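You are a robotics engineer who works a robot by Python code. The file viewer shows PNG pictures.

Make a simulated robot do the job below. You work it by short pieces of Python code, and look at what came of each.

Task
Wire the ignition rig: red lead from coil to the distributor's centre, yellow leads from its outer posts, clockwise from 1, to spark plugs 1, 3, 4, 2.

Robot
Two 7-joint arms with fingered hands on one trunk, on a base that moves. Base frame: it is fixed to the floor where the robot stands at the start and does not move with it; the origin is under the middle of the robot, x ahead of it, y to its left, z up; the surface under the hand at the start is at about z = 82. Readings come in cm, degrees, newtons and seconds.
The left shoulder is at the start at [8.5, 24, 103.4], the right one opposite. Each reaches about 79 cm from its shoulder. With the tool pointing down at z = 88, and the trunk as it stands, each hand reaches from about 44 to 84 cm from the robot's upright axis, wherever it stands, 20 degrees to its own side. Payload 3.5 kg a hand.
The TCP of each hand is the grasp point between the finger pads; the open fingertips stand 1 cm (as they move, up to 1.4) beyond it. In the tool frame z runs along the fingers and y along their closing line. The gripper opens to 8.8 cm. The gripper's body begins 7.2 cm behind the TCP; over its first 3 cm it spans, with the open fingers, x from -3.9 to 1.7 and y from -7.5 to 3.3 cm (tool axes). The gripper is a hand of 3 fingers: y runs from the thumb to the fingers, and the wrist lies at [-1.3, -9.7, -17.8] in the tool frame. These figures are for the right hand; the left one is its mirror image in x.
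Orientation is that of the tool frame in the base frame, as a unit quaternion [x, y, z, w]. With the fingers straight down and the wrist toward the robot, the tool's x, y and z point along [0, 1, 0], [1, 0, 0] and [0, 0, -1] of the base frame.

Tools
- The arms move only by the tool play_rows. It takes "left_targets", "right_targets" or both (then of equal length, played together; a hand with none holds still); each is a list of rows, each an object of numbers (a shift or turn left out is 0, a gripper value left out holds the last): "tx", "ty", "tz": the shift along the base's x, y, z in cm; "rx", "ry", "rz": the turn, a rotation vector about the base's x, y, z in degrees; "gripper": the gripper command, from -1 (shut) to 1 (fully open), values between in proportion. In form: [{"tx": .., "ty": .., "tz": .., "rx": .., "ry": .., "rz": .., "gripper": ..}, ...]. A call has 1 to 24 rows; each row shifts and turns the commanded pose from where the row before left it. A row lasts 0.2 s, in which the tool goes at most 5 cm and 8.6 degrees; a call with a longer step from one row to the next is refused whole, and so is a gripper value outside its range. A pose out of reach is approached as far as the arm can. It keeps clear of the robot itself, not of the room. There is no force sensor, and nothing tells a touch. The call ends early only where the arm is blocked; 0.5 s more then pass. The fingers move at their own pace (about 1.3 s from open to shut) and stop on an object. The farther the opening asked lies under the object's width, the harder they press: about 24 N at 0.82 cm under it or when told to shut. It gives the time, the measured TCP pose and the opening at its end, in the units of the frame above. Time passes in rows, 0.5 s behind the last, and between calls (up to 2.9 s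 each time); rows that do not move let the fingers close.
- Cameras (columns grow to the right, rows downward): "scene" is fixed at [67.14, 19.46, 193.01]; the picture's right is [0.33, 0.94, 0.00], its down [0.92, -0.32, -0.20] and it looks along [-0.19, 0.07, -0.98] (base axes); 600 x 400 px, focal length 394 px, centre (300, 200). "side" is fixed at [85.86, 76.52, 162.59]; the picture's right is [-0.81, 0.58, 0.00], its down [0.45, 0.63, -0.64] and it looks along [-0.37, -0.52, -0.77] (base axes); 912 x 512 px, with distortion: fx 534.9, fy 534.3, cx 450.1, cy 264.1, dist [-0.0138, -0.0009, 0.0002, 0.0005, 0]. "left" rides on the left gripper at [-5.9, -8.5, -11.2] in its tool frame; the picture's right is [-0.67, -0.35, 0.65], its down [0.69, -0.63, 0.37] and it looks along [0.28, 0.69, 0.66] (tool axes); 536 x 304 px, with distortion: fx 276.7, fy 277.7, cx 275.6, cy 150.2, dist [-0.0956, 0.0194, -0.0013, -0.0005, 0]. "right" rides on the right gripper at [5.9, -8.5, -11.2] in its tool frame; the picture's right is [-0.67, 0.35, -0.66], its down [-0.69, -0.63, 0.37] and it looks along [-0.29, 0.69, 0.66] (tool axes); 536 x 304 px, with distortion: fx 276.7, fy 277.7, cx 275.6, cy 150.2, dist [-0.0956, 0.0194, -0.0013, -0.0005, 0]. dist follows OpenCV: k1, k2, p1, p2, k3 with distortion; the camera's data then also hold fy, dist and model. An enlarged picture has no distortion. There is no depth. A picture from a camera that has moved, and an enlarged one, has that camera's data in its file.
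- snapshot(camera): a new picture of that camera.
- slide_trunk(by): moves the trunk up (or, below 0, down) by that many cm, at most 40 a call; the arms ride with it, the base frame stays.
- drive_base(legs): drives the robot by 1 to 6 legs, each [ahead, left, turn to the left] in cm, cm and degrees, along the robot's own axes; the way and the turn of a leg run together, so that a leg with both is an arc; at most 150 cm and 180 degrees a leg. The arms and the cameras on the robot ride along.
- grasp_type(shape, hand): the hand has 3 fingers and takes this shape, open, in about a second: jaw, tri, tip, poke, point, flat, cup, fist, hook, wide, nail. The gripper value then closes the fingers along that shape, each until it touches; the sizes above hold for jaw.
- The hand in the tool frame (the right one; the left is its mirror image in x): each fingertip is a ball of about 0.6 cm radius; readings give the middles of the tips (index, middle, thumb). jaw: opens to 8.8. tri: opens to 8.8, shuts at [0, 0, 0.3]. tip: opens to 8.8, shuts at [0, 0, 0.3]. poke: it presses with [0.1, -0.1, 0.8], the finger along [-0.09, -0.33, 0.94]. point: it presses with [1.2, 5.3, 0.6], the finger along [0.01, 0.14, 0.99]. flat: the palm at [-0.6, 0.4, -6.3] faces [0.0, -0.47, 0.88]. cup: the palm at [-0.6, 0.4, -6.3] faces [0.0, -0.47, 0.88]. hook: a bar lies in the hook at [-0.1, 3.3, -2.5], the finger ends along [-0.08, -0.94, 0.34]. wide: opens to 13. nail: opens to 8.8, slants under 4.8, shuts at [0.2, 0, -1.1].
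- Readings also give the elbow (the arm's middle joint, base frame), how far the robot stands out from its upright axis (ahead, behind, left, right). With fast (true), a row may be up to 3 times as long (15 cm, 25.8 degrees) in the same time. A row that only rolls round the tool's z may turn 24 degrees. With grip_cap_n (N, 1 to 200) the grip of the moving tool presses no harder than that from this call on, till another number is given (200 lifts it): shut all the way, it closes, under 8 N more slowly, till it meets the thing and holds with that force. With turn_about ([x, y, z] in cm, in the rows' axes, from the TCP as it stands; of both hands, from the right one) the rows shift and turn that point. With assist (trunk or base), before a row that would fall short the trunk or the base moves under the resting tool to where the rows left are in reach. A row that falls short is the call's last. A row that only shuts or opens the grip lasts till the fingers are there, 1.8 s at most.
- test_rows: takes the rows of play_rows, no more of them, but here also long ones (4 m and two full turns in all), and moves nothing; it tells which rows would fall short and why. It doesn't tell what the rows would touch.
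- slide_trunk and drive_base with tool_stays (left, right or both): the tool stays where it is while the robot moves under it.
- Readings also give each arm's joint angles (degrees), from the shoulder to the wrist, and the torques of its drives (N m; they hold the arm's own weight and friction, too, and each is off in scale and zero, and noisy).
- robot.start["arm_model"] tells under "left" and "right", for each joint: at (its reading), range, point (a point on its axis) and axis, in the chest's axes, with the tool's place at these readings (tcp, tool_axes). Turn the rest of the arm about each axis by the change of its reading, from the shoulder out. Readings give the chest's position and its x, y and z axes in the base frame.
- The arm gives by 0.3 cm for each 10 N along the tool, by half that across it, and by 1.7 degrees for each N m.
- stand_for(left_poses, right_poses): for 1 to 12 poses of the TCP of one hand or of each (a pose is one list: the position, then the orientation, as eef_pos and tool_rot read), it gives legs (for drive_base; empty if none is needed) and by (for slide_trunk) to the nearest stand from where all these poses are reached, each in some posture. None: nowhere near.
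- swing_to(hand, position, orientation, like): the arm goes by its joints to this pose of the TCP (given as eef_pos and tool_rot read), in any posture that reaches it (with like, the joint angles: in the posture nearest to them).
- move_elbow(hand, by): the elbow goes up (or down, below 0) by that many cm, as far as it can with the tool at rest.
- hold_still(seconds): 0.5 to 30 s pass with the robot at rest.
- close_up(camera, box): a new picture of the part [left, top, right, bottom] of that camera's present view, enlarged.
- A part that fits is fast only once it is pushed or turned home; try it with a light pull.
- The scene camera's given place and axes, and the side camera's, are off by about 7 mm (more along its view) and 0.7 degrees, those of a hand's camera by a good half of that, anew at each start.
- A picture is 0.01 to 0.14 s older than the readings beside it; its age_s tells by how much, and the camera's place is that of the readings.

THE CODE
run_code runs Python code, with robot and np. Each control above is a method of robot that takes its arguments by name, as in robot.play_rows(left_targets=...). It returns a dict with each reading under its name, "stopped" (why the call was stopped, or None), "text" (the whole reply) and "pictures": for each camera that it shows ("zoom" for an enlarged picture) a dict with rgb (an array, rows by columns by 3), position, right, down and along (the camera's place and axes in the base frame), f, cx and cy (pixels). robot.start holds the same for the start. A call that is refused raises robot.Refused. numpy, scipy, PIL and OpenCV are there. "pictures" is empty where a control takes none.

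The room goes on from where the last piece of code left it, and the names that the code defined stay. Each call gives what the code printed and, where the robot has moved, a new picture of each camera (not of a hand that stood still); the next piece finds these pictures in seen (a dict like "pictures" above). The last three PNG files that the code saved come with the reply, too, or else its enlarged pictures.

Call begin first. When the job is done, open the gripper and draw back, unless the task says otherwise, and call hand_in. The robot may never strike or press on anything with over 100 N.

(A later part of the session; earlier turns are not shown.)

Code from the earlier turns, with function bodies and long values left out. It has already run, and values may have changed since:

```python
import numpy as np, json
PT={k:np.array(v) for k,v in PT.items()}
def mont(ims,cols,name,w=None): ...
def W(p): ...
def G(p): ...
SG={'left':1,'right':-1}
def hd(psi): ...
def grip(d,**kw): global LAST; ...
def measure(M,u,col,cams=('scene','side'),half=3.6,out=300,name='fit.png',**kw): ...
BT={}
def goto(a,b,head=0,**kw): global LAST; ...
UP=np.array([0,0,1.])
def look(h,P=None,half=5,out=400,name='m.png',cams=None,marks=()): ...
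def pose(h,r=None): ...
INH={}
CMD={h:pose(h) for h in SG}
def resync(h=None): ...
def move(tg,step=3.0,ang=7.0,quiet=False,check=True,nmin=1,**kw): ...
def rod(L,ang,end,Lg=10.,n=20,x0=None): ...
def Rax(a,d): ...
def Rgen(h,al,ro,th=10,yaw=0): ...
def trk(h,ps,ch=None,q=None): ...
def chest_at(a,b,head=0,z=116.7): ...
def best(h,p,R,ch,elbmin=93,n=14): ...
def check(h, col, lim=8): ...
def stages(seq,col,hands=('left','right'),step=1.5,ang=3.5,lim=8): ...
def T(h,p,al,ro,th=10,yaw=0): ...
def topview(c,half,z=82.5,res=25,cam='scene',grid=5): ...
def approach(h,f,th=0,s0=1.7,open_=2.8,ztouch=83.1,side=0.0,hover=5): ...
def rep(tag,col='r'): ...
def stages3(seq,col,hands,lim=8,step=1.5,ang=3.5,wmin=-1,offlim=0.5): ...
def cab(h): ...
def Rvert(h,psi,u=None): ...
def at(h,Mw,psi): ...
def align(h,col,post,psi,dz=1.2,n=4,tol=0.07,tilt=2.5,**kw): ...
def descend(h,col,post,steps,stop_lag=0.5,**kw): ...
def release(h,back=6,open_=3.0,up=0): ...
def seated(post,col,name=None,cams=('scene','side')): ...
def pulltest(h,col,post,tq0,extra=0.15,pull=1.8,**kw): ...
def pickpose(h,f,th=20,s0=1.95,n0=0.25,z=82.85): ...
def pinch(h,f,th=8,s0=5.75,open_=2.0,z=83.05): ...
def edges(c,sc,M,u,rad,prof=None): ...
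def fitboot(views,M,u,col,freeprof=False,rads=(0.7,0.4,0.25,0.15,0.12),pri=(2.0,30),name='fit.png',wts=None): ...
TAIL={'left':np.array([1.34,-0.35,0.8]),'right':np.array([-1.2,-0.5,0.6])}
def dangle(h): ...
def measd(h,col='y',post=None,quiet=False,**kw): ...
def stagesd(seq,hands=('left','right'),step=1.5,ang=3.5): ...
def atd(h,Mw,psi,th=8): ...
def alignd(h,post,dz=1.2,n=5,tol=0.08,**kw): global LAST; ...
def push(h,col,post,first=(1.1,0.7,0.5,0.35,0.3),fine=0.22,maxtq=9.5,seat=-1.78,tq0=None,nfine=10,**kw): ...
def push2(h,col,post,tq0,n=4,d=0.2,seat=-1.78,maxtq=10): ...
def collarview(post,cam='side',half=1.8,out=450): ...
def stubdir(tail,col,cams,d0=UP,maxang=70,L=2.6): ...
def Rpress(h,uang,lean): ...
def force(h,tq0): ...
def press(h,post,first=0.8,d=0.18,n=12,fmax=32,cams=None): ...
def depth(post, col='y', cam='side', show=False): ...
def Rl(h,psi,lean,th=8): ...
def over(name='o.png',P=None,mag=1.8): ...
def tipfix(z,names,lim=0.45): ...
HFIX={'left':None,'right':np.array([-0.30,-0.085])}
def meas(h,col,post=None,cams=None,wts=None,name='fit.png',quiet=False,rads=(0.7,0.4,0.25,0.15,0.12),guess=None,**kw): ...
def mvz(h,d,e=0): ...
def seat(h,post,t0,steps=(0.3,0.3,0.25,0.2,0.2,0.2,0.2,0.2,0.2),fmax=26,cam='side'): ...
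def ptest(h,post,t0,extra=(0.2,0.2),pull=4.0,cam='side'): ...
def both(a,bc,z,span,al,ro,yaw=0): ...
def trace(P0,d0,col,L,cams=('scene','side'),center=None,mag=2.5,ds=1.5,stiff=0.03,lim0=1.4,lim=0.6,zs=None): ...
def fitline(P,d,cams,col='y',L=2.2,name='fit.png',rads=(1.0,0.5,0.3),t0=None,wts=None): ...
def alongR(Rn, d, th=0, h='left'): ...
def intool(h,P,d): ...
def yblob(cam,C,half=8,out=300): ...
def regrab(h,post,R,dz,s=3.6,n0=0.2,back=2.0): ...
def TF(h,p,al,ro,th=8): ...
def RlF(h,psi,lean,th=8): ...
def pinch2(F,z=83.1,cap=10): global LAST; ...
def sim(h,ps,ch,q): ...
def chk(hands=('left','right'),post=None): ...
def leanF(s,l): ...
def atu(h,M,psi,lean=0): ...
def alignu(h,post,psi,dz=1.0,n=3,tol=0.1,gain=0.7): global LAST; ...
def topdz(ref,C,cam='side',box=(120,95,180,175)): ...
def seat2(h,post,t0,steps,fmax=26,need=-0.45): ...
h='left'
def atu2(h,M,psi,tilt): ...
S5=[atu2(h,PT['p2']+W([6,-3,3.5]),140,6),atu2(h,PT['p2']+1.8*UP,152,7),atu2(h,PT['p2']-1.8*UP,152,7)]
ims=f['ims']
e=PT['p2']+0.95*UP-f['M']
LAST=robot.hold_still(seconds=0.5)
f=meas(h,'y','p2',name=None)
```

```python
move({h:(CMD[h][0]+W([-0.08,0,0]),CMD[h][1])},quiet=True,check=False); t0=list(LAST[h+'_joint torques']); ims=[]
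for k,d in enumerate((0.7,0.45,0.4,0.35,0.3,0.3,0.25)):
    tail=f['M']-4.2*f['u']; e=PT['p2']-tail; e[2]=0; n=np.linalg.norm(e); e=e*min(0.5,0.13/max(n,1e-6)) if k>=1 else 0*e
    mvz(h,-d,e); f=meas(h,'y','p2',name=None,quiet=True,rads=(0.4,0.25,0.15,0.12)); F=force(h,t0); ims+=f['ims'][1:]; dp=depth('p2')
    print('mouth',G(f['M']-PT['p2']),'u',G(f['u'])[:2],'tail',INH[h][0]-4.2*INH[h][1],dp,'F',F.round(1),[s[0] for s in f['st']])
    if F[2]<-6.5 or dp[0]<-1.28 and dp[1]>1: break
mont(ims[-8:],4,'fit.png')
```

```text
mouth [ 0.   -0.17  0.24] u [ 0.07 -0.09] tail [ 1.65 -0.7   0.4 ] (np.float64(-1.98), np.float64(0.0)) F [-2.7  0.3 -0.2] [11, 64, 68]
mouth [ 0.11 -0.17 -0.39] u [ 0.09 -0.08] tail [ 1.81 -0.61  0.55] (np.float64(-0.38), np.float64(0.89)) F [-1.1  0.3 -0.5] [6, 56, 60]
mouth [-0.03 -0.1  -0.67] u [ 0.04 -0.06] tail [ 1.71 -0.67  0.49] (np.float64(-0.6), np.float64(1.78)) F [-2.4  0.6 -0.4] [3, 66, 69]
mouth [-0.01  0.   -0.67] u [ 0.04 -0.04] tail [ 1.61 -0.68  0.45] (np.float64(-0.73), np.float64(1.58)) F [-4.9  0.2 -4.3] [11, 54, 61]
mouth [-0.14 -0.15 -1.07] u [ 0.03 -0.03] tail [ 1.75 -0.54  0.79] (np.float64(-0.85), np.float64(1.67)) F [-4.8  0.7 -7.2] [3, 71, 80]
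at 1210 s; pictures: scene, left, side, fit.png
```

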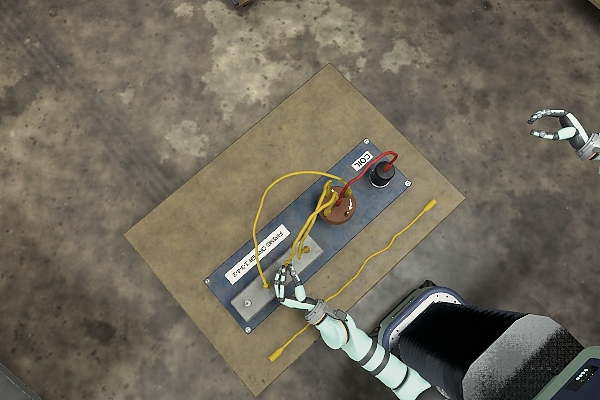

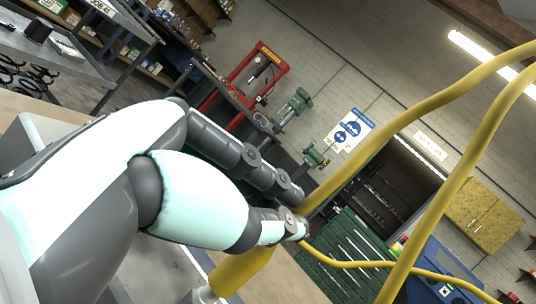

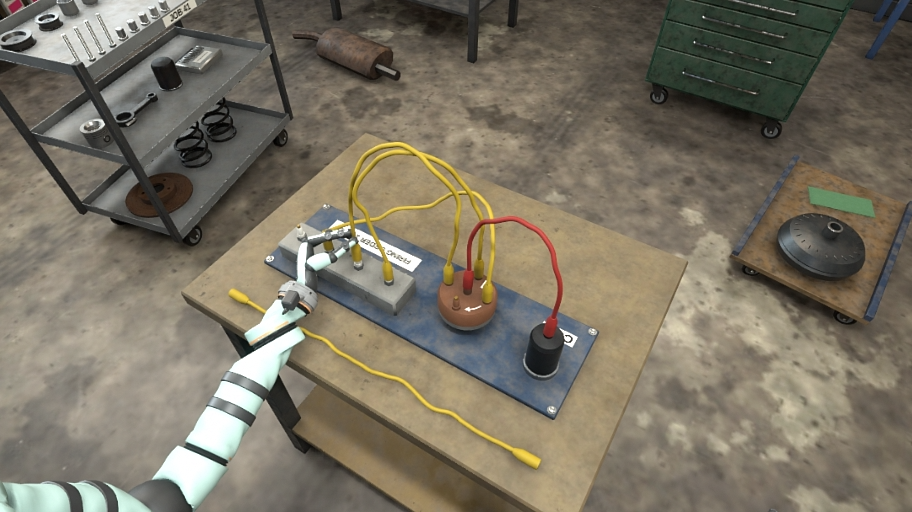

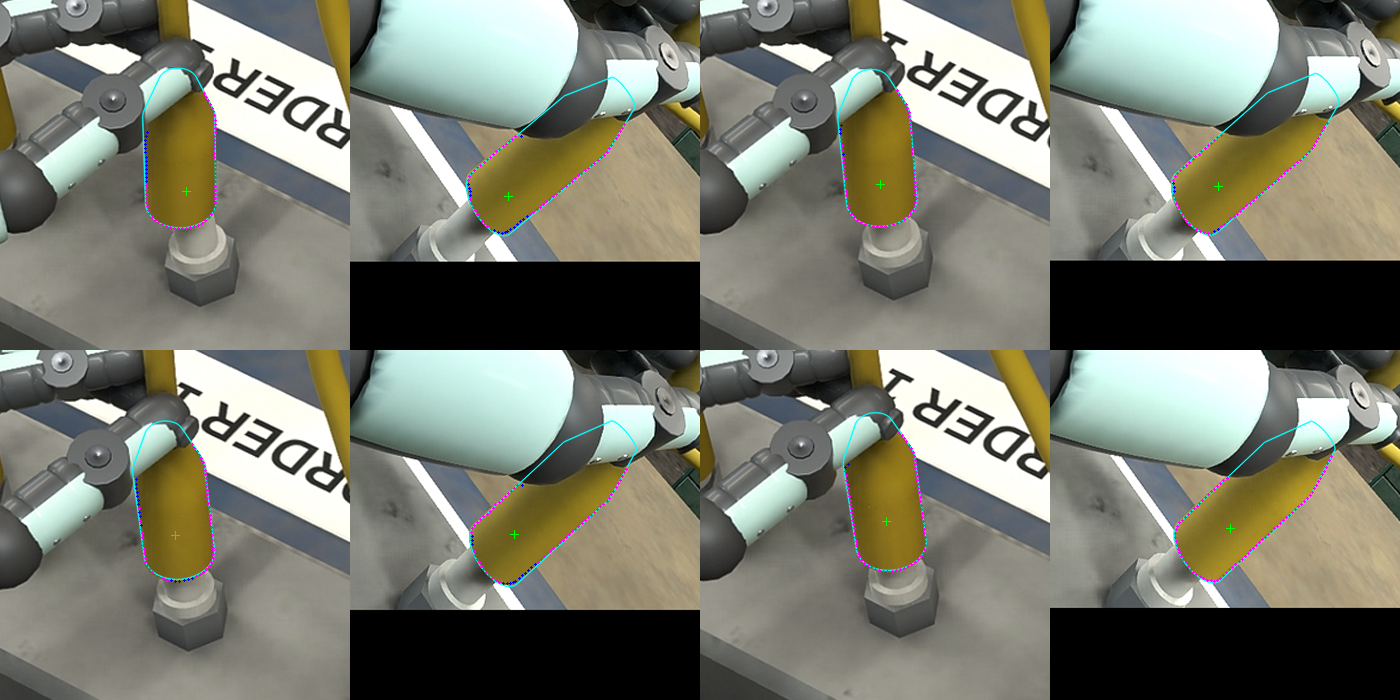

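```python
for k in range(4):
    mvz(h,-0.2); F=force(h,t0); dp=depth('p2'); print(dp,F.round(1),LAST['left_fingertips'])
    if dp[0]<-1.15 or F[2]<-13: break
ims=look(h,PT['p2']+1.5*UP,half=4,out=400)
```

```text
(np.float64(-1.2), np.float64(1.66)) [-3.1  0.8 -4.4] [[-0.74, 0.14, 0.29], [0.65, 0.29, 0.43], [0.0, -1.15, 0.39]]
at 1211 s; pictures: scene, left, side, m.png
```

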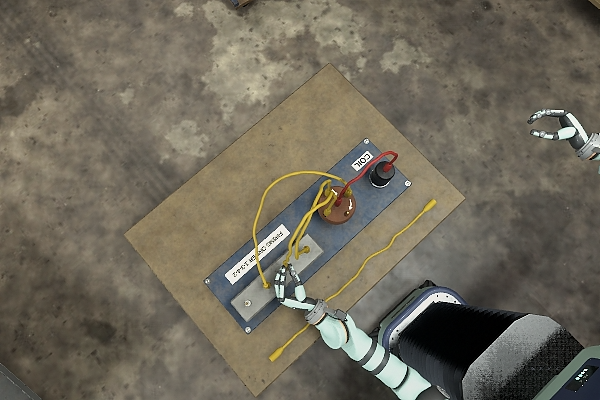

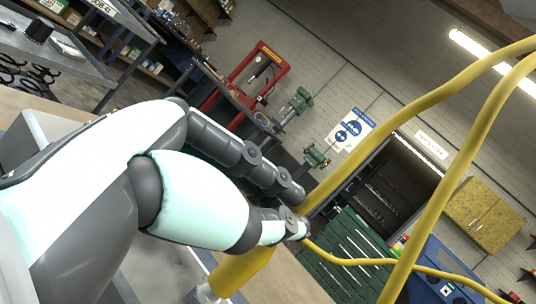

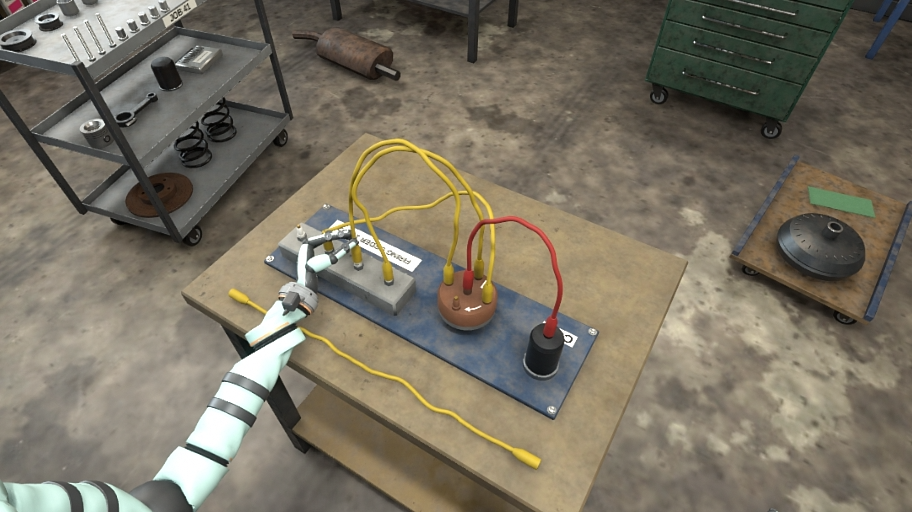

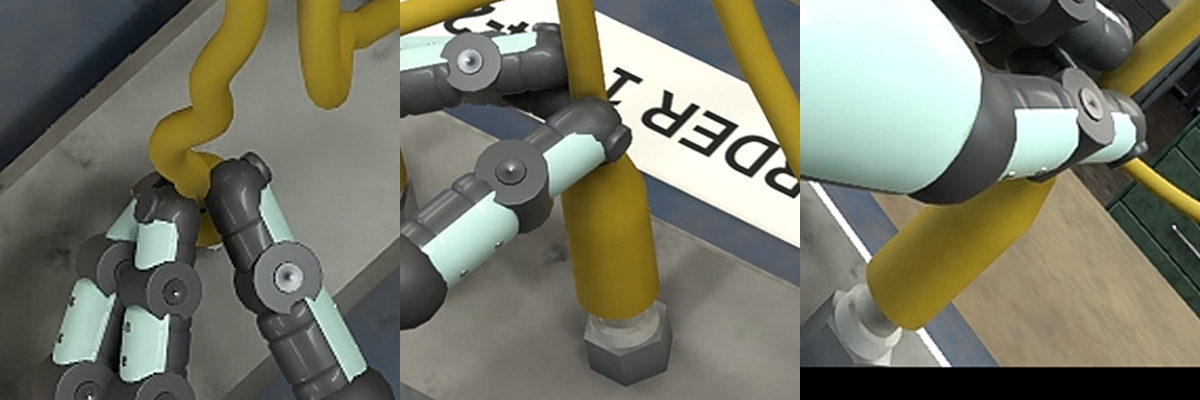

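```python
mvz(h,-0.12); mvz(h,0.4); grip({h:1.8},grip_cap_n=10); Rc=CMD[h][1]; zt=Rc[:,2].copy(); zt[2]=0; zt/=np.linalg.norm(zt)
move({h:(CMD[h][0]-3.5*zt+1.2*UP,Rc)},step=0.6,quiet=True)
move({h:(W([76,-16,101]),RlF(h,135,0,8))},step=1.5,ang=4,quiet=True); LAST=robot.hold_still(seconds=1.5)
print([(k,depth(k)) for k in('p2','p1','D','A')]); over(P=W([66,0,97]),mag=2.0)
```

```text
left w 1.84 [[-0.68, 1.39, 0.26], [0.68, 1.48, 0.37], [-0.04, -1.61, 0.22]]
[('p2', (np.float64(-1.18), np.float64(1.73))), ('p1', (np.float64(-1.85), np.float64(1.77))), ('D', (np.float64(-1.9), np.float64(1.24))), ('A', (np.float64(-1.9), np.float64(1.0)))]
(400, 600, 3) (514, 912, 3)
at 1218 s; pictures: scene, left, side, o.png
```

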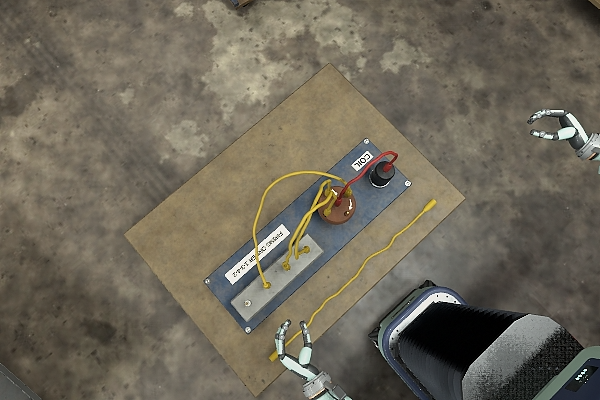

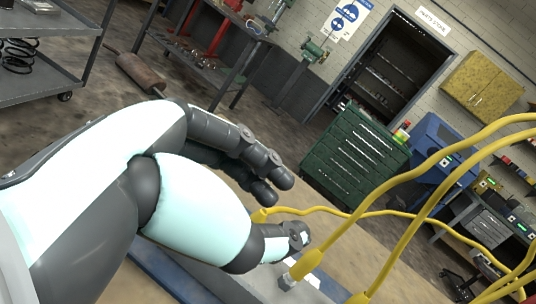

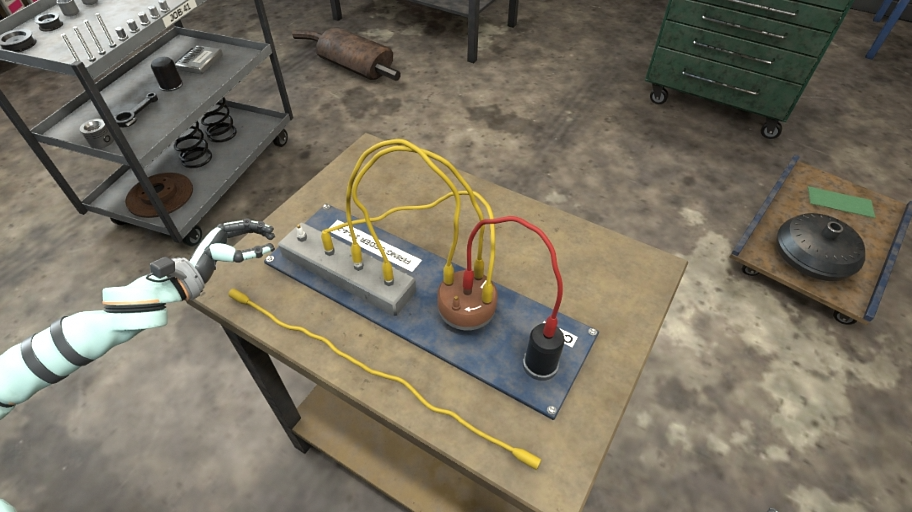

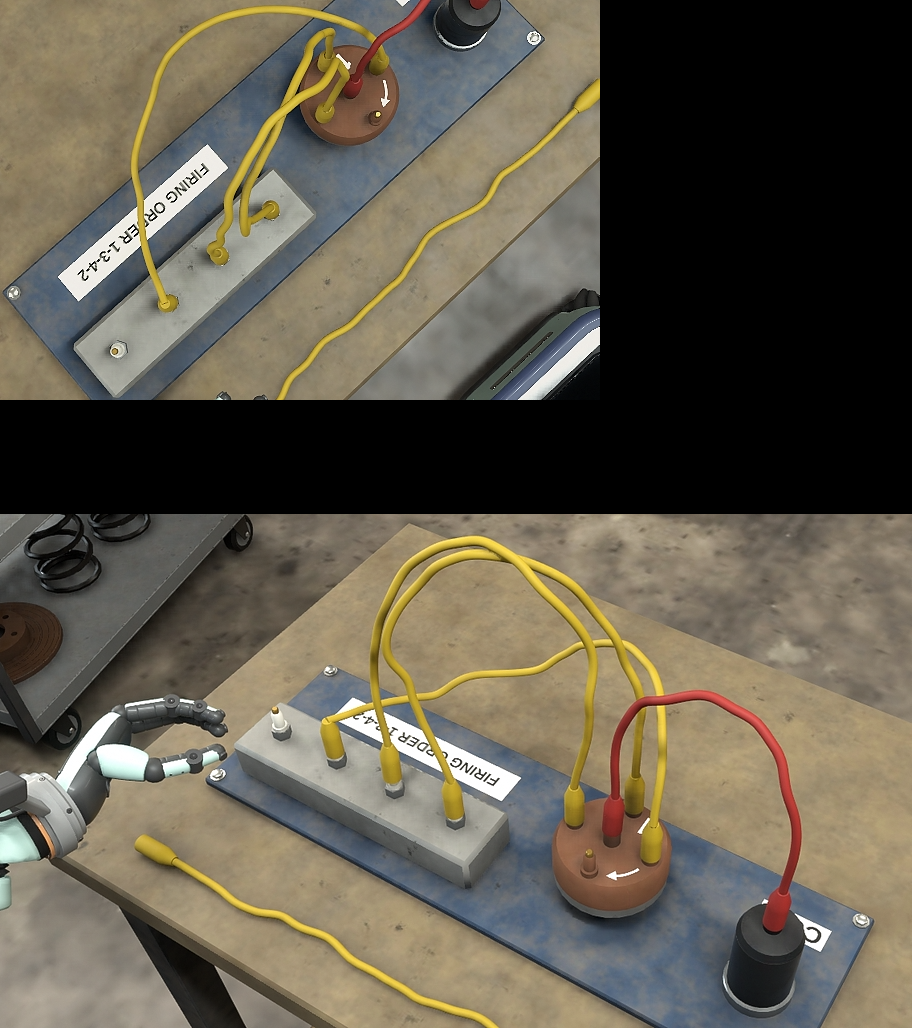

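```python
goto(134,-2,180); resync()
fR=measure(BT['Y4L']['M'],BT['Y4L']['u'],'y',name=None); fL=measure(BT['Y4R']['M'],BT['Y4R']['u'],'y',name=None)
for f in(fL,fR): print(G(f['M']),G(f['u']),f['st'])
mont(fL['ims']+fR['ims'],4,'fit.png')
pR,RR=pickpose('right',fR,th=8,s0=5.75,n0=0); pL,RL=pickpose('left',fL,th=8,s0=5.75,n0=0)
SP=[{'right':TF('right',(79,29,102),60,20),'left':TF('left',(79,-26,102),60,20)},{'right':TF('right',(78,29,98),30,5),'left':TF('left',(79,-24,98),30,5)},{'right':(pR+8*UP,RR),'left':(pL+8*UP,RL)}]
for hh in SG: trk(hh,[s[hh] for s in SP])
grip({'left':2.0,'right':2.0},grip_cap_n=10)
for s in SP: move(s,quiet=True)
print(LAST['left_joint angles'],LAST['right_joint angles'])
```

```text
base [ 133.87   -1.83 -180.35] stopped None
[ 79.27 -28.09  82.87] [ 0.01 -1.    0.02] [(96, 106), (93, 96)]
[78.33 34.24 82.86] [-0.01  1.    0.01] [(94, 103), (94, 106)]
   [ 79. -26. 102.] [ 39.  83. -43. 115.  39. -22. 117.] step 10 marg 27 elb [117. -54. 115.] wr [ 94. -37. 110.]
   [ 79. -24.  98.] [ 70.  79. -70. 111.  70. -46.  87.] step 9 marg 29 elb [111. -50. 119.] wr [ 90. -31. 113.]
   [ 79. -22.  91.] [ 77.  61. -81. 107.  67. -81.  97.] step 7 marg 32 elb [104. -44. 117.] wr [ 89. -21. 109.]
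   [ 79.  29. 102.] [ 42.  88. -48. 108.  61.  -9.  90.] step 14 marg 33 elb [120.  51. 117.] wr [ 94.  40. 110.]
   [78. 29. 98.] [ 71.  84. -74. 102.  87. -35.  61.] step 14 marg 35 elb [114.  49. 120.] wr [ 89.  36. 113.]
   [78. 28. 91.] [ 75.  71. -81. 103.  67. -66.  80.] step 6 marg 40 elb [108.  45. 118.] wr [ 88.  27. 109.]
left w 1.95 [[-0.71, 1.53, 0.33], [0.67, 1.58, 0.4], [0.0, -1.66, 0.17]]
right w 1.85 [[0.68, 1.61, 0.39], [-0.76, 1.49, 0.4], [-0.03, -1.77, 0.33]]
[76.4, 61.5, -79.6, 107.3, 67.4, -81.8, 97.2] [75.4, 71.7, -81.4, 103.8, 66.8, -65.4, 80.1]
at 1227 s; pictures: scene, right, left, side, fit.png
```

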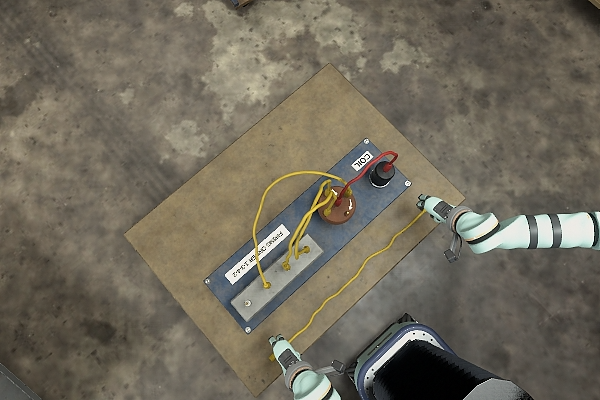

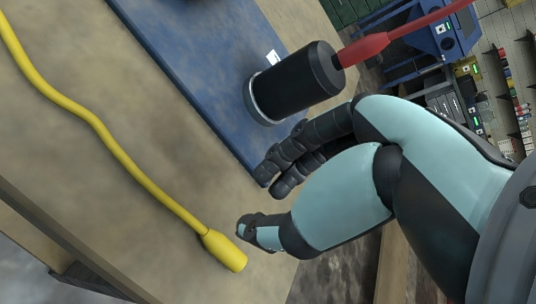

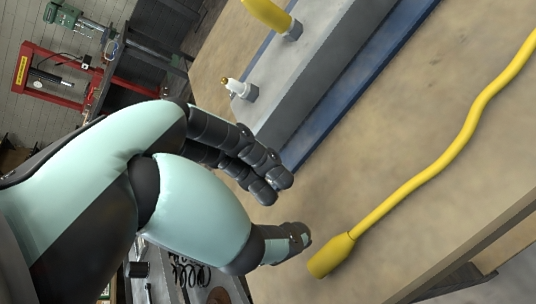

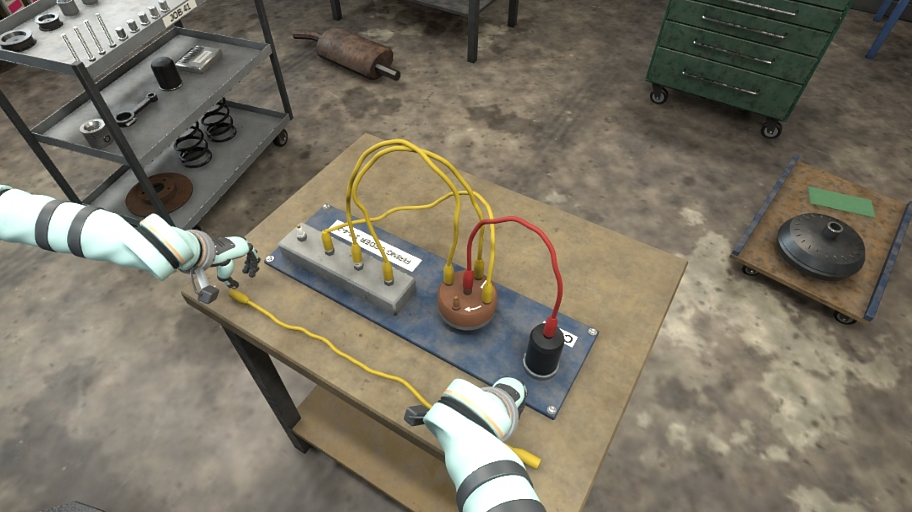

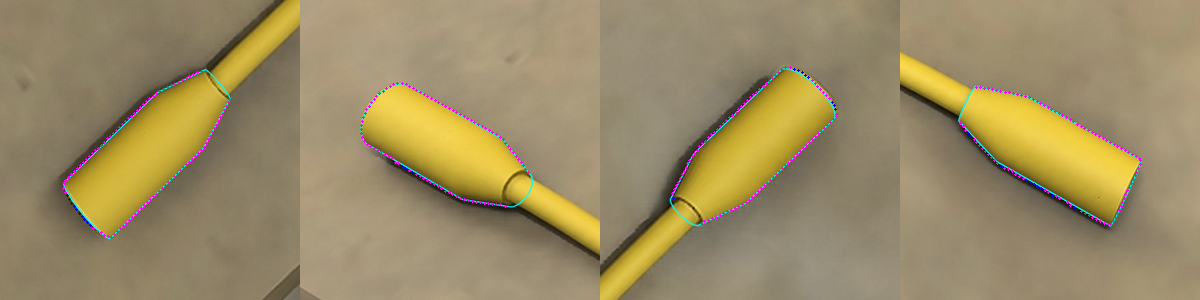

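```python
pinch2({'left':fL,'right':fR},z=83.05)
move({hh:(CMD[hh][0]+2*UP+SG[hh]*W([0,0.2,0]),CMD[hh][1]) for hh in SG},step=0.6,quiet=True)
move({hh:(CMD[hh][0]+3.5*UP+SG[hh]*W([0,0.3,0])+W([-3,0,0]),CMD[hh][1]) for hh in SG},step=0.8,quiet=True); LAST=robot.hold_still(seconds=1.0)
for hh in SG:
    HFIX[hh]=None; u=np.array([SG[hh]*0.99,-0.08,0.08]); u/=np.linalg.norm(u); INH[hh]=(np.array([1.5*SG[hh],-0.5,0.85])+4.2*u,u)
f=chk(); print(G(pose('left')[0]),G(pose('right')[0]))
```

```text
left w 1.96 [[-0.71, 1.53, 0.33], [0.67, 1.58, 0.4], [0.0, -1.66, 0.17]]
left down, err [ 0.09 -0.04  0.06] z 83.11
right w 1.86 [[0.68, 1.61, 0.39], [-0.72, 1.53, 0.37], [-0.03, -1.77, 0.33]]
right down, err [-0.09  0.    0.11] z 83.16
left w 0.0 [[-0.92, 0.34, 0.41], [0.7, 0.28, 0.44], [-0.14, -1.4, 0.43]]
right w 0.0 [[0.8, 0.33, 0.42], [-0.76, 0.26, 0.5], [0.01, -1.46, 0.46]]
  left mouth [ 77.18 -27.6   87.69] uw [ 0.13 -0.99 -0.05] u [ 0.98 -0.12  0.18] tail [ 1.51 -0.5   1.  ] [77, 55, 12] [[-0.7, 0.2, 0.4], [0.8, 0.1, 0.5], [-0.0, -1.4, 0.4]] [ 75  56 -80  98  65 -78  93]
  right mouth [76.14 33.8  88.17] uw [0.07 1.   0.06] u [-0.99 -0.08  0.08] tail [-1.5  -0.5   0.85] [0, 0, 0] [[0.7, 0.3, 0.4], [-0.6, 0.2, 0.5], [0.1, -1.2, 0.5]] [ 74  66 -82  94  65 -62  76]
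[ 76.12 -21.81  88.67] [75.39 28.   88.54]
at 1248 s; pictures: scene, right, left, side, fit.png
```

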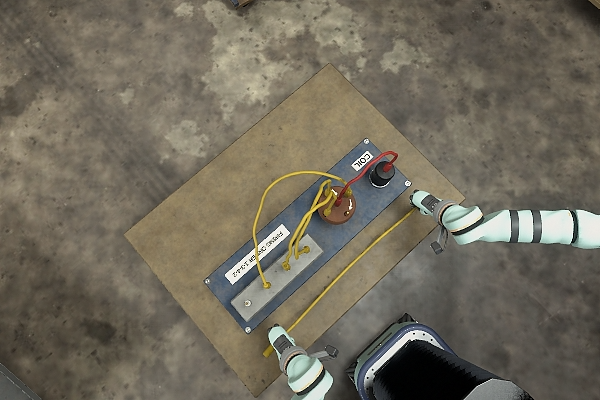

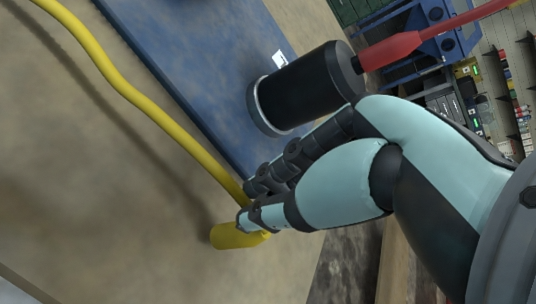

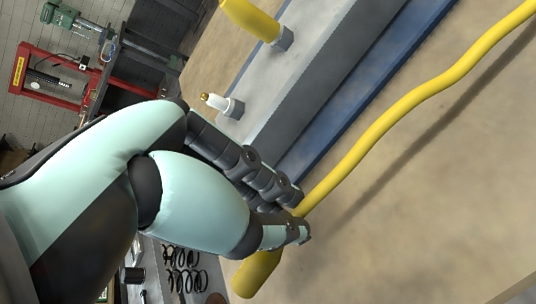

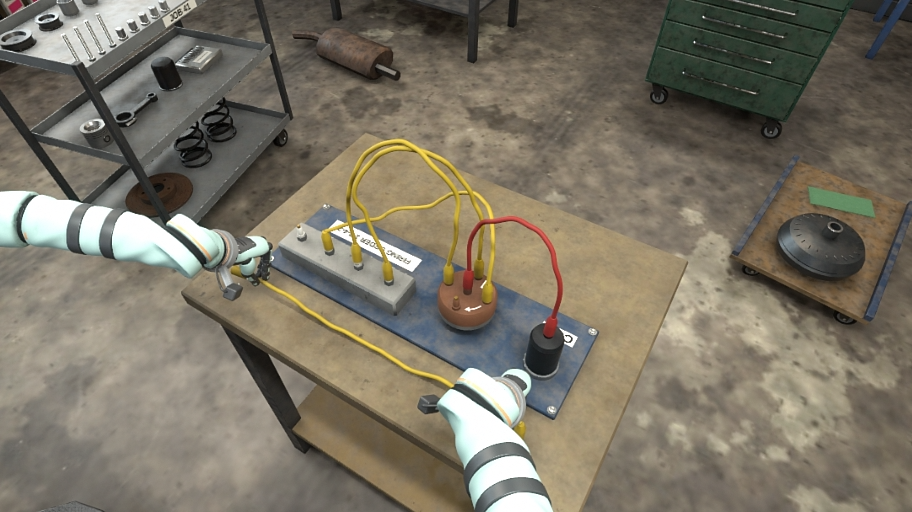

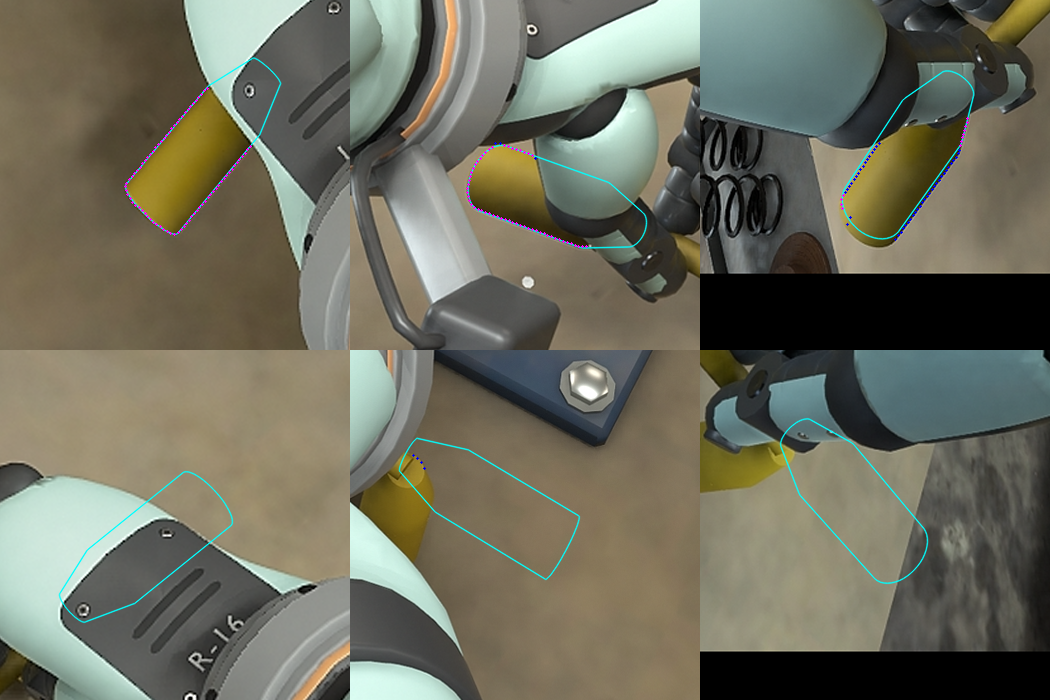

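```python
TAIL['right']=np.array([-1.55,-0.5,1.05])
def chk2():
    f1=meas('left','y',name=None,quiet=True); print('  left mouth',G(f1['M']),'uw',G(f1['u']),'u',INH['left'][1],'tail',INH['left'][0]-4.2*INH['left'][1],[s[0] for s in f1['st']],np.round(LAST['left_fingertips'],1).tolist(),np.round(LAST['left_joint angles']).astype(int))
    f2=measd('right',name=None); print('   ',np.round(LAST['right_fingertips'],1).tolist()); mont(f1['ims']+f2['ims'],3,'fit.png')
S=[both(77,2,95,49,18,3,180),leanF(both(78,0,100,46,45,12,180),5)]
for s in S:
    move(s,step=1.5,ang=3.5,quiet=True); chk2()
```

```text
left mouth [ 77.72 -28.39  92.03] uw [ 0.06 -0.93 -0.35] u [ 0.98 -0.06  0.18] tail [ 1.94 -0.59  1.24] [0, 15, 48] [[-0.7, 0.2, 0.4], [0.8, 0.1, 0.5], [-0.0, -1.4, 0.4]] [ 74  70 -73 106  70 -60  88]
  right mouth [77.45 27.56 88.76] tilt 1.6 tail [-1.86 -0.35  1.82] moved 0.84 [3, 0, 66] [ 76  77 -78 103  74 -49  75] elb [110.  46. 119.]
    [[0.7, 0.3, 0.4], [-0.7, 0.1, 0.5], [0.1, -1.2, 0.5]]
  left mouth [ 78.47 -26.68  95.11] uw [ 0.06 -0.65 -0.75] u [ 0.97 -0.14  0.17] tail [ 1.57 -0.51  0.98] [30, 30, 40] [[-0.7, 0.2, 0.4], [0.8, 0.1, 0.5], [-0.0, -1.4, 0.4]] [ 56  80 -57 115  46 -32 105]
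  right mouth [78.39 23.07 93.81] tilt 9.7 tail [-1.41 -0.1   1.45] moved 0.58 [26, 26, 35] [ 58  83 -61 112  50 -25  98] elb [115.  49. 117.]
    [[0.7, 0.3, 0.4], [-0.7, 0.1, 0.5], [0.1, -1.2, 0.5]]
at 1262 s; pictures: scene, right, left, side, fit.png
```

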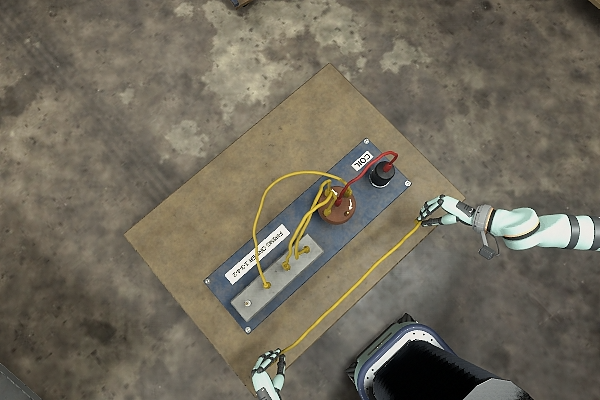

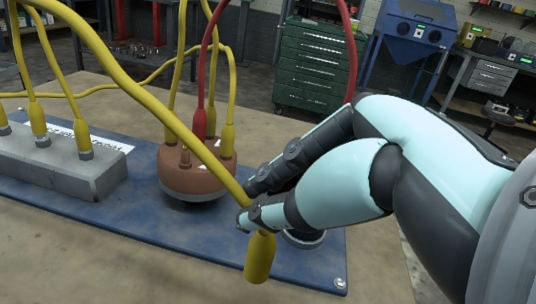

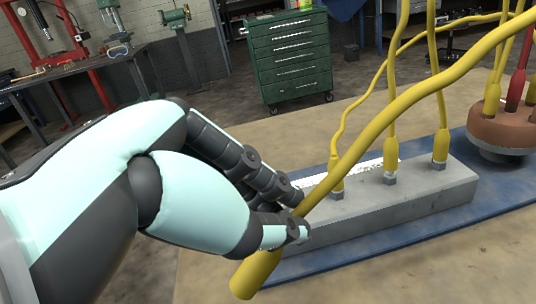

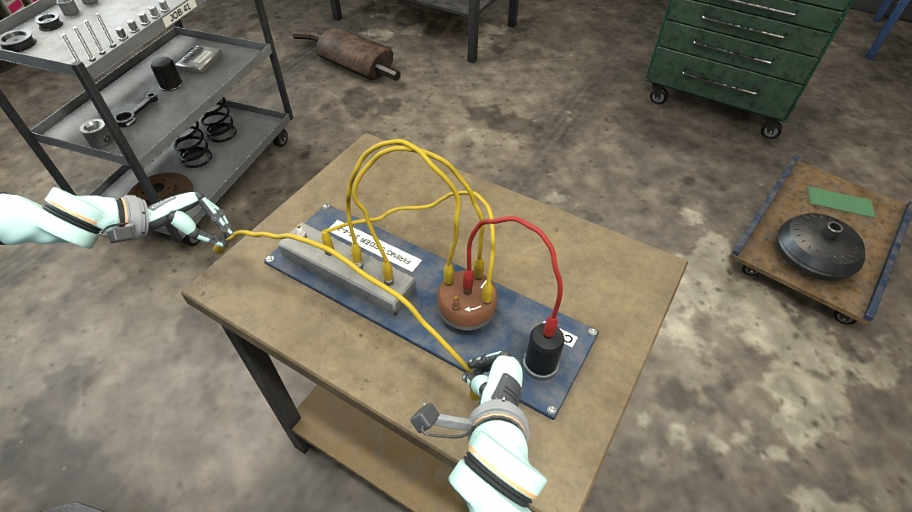

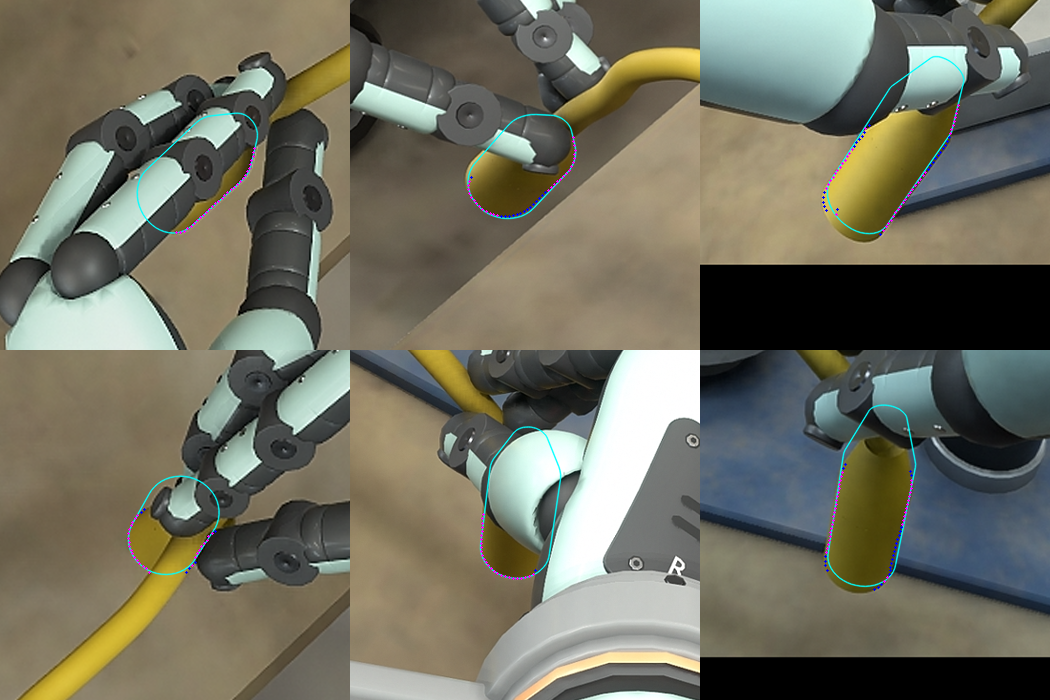

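```python
S=[leanF(both(77,-3,102,40,68,25,180),4),{'right':(W([71,15,101.5]),RlF('right',226,2,8)),'left':(W([73,-21,101]),RlF('left',128,6,12))}]
for hh in SG: trk(hh,[s[hh] for s in S])
for s in S:
    move(s,step=1.3,ang=3,quiet=True); chk2()
```

```text
[ 77. -23. 102.] [ 32.  68. -32. 114.  22. -28. 128.] step 7 marg 29 elb [116. -52. 107.] wr [ 94. -34. 106.]
   [ 73. -21. 101.] [ 26.  41. -20. 106.   7. -33. 136.] step 7 marg 30 elb [116. -43.  96.] wr [ 92. -29. 102.]
   [ 77.  17. 102.] [ 36.  63. -35. 114.  23. -34. 127.] step 10 marg 30 elb [115.  47. 105.] wr [ 94.  28. 106.]
   [ 71.  15. 102.] [ 31.  30. -20. 103.   3. -42. 139.] step 6 marg 30 elb [114.  35.  94.] wr [ 90.  21. 102.]
  left mouth [ 77.26 -24.69  96.08] uw [ 0.05 -0.37 -0.93] u [ 0.99 -0.1   0.09] tail [ 1.55 -0.52  1.03] [5, 59, 43] [[-0.7, 0.2, 0.4], [0.8, 0.1, 0.5], [-0.0, -1.4, 0.4]] [ 32  69 -32 114  21 -28 129]
  right mouth [76.74 15.99 95.36] tilt 8.2 tail [-1.96 -0.74  1.31] moved 0.54 [12, 7, 53] [ 36  62 -34 115  23 -35 127] elb [115.  46. 105.]
    [[0.7, 0.3, 0.4], [-0.7, 0.1, 0.5], [0.1, -1.2, 0.5]]
  left mouth [ 72.79 -20.9   95.05] uw [ 0.02 -0.08 -1.  ] u [ 1.   -0.05  0.07] tail [ 1.37 -0.51  1.06] [25, 80, 35] [[-0.7, 0.2, 0.4], [0.8, 0.2, 0.5], [-0.0, -1.4, 0.4]] [ 26  42 -20 106   6 -33 137]
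  right mouth [70.45 13.47 95.64] tilt 1.0 tail [-1.57 -0.54  1.33] moved 0.28 [22, 26, 80] [ 31  31 -22 103   2 -42 141] elb [114.  35.  94.]
    [[0.7, 0.3, 0.4], [-0.6, 0.2, 0.5], [0.1, -1.2, 0.5]]
at 1275 s; pictures: scene, right, left, side, fit.png
```

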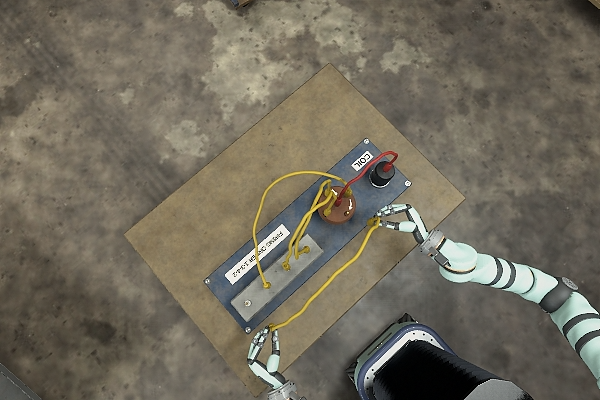

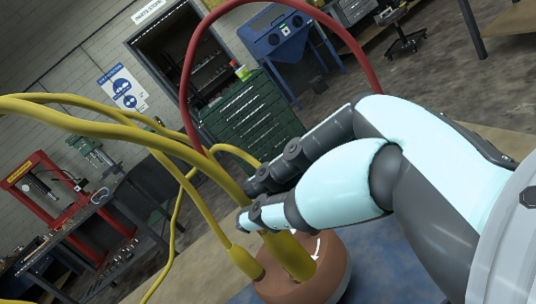

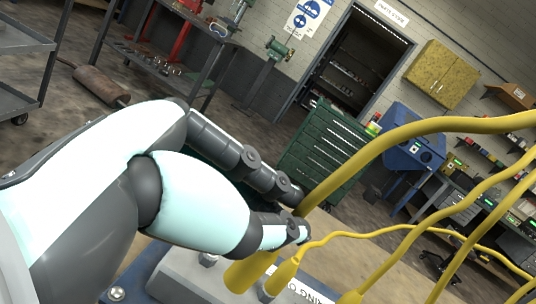

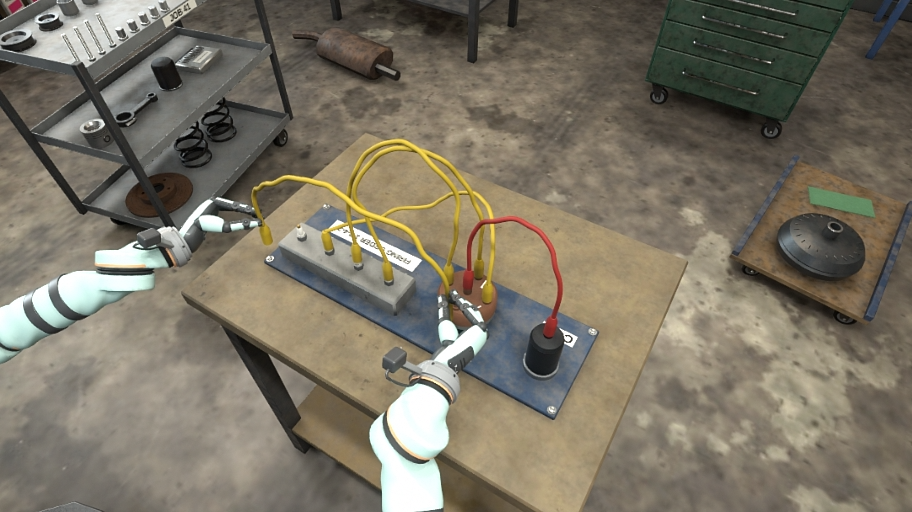

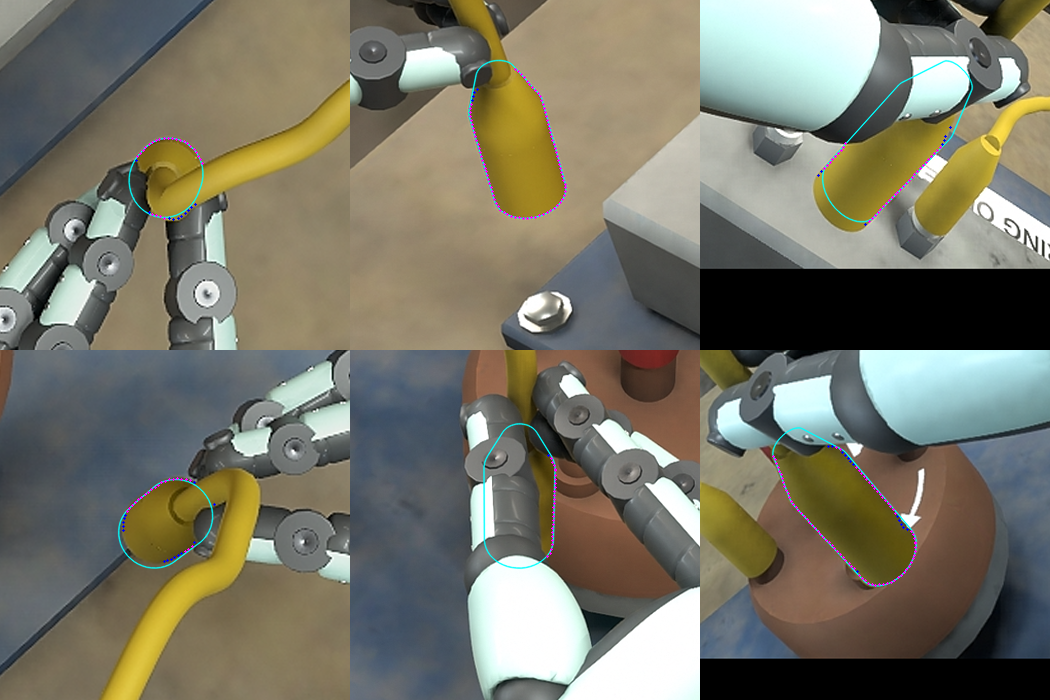

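```python
h='right'; RC=RlF(h,209,0,8); pC=PT['C']+1.5*UP+4.2*UP-RC@TAIL[h]
s={'right':(pC+0.5*UP,RC),'left':(W([70.5,-21,100]),RlF('left',130,6,10))}
trk(h,[s[h],(pC-3.5*UP,RC)])
move(s,step=0.8,ang=2.5,quiet=True); move({h:(pC,RC)},step=0.3,quiet=True); LAST=robot.hold_still(seconds=0.8)
HFIX[h]=None; f=measd(h,'y','C'); print(HFIX,LAST['right_fingertips'])
```

```text
[ 66.  13. 101.] [ 39.  10. -16.  88. -19. -54. 148.] step 8 marg 24 elb [110.  25.  93.] wr [ 86.  13. 102.]
   [66. 13. 97.] [ 36.   9. -16.  83. -28. -47. 151.] step 4 marg 20 elb [112.  24.  92.] wr [86. 13. 98.]
  right mouth [-0.1  -0.22  1.47] tilt 0.9 tail [-1.66 -0.56  1.29] moved 0.09 [31, 31, 48] [ 39  12 -17  88 -19 -54 149] elb [110.  25.  93.]
{'left': None, 'right': array([-0.2 , -0.09])} [[0.72, 0.3, 0.44], [-0.62, 0.18, 0.49], [0.08, -1.17, 0.49]]
at 1281 s; pictures: scene, right, left, side, fit.png
```

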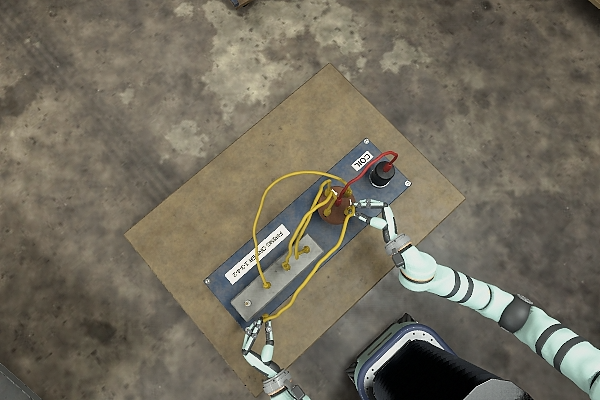

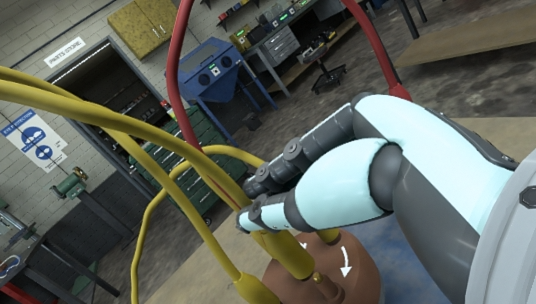

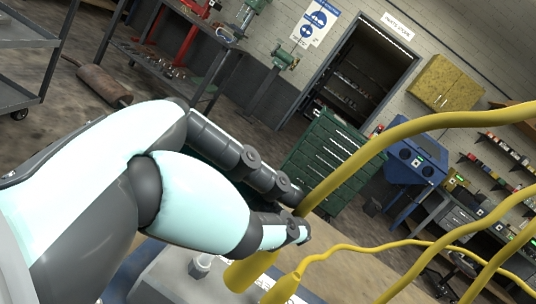

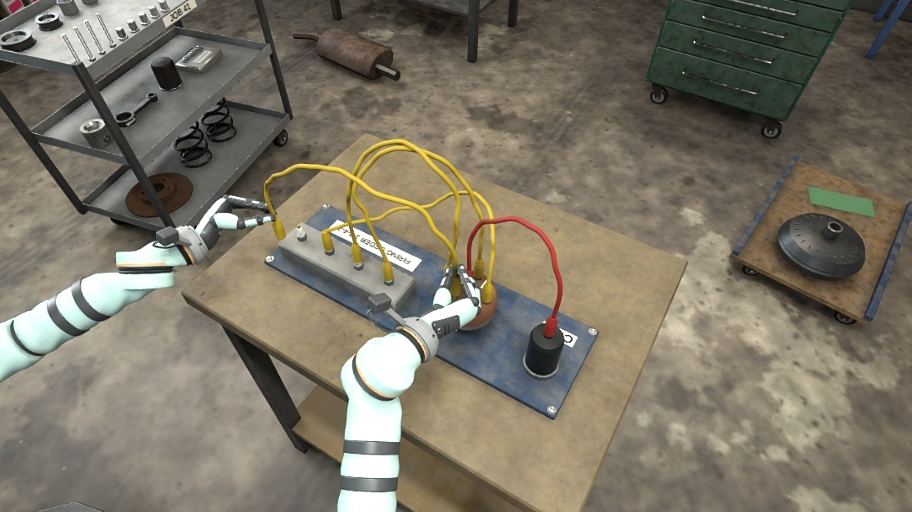

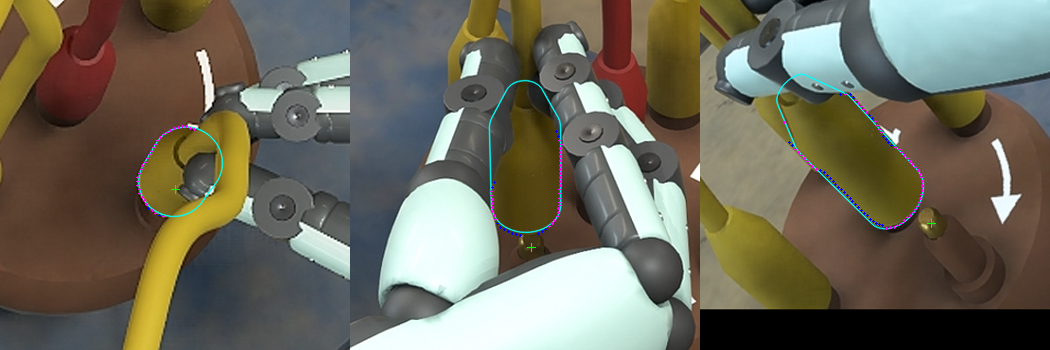

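```python
e=PT['C']+0.95*UP-f['M']; move({h:(CMD[h][0]+e,CMD[h][1])},step=0.3,quiet=True); LAST=robot.hold_still(seconds=0.7)
f=measd(h,'y','C',rads=(0.5,0.3,0.15,0.12),name=None); ims=f['ims']; e=PT['C']-f['M']; e[2]=0
if np.linalg.norm(e)<0.3:
    t0=list(LAST[h+'_joint torques']); mvz(h,0,0.7*e)
    for d in(0.65,0.5,0.4):
        mvz(h,-d); f=meas(h,'y','C',name=None,quiet=True,rads=(0.4,0.25,0.15,0.12)); ims+=f['ims']; F=force(h,t0)
        print('mouth',G(f['M']-PT['C']),'u',G(f['u'])[:2],'tail',INH[h][0]-4.2*INH[h][1],depth('C'),F.round(1),[s[0] for s in f['st']])
        if F[2]<-3 or f['u'][2]>-0.985: break
mont(ims[-9:],3,'fit.png')
```

```text
right mouth [0.01 0.09 0.98] tilt 0.4 tail [-1.71 -0.54  1.17] moved 0.14 [30, 38, 50] [ 38  12 -17  88 -20 -53 150] elb [110.  25.  93.]
mouth [-0.01  0.02  0.01] u [-0.06 -0.  ] tail [-1.84 -0.55  1.22] (np.float64(-0.93), np.float64(0.0)) [ 0.4 -0.2  0.2] [9, 22, 84]
mouth [ 0.06 -0.2  -0.26] u [-0.01  0.  ] tail [-1.68 -0.5   1.2 ] (np.float64(-0.28), np.float64(0.45)) [ 0.9 -0.1 -0. ] [33, 43, 76]
mouth [ 0.   -0.08 -0.64] u [-0.01  0.03] tail [-1.69 -0.51  1.2 ] (np.float64(-0.58), np.float64(0.91)) [-0.7 -0.   0.3] [28, 45, 72]
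at 1289 s; pictures: scene, right, side, fit.png
```

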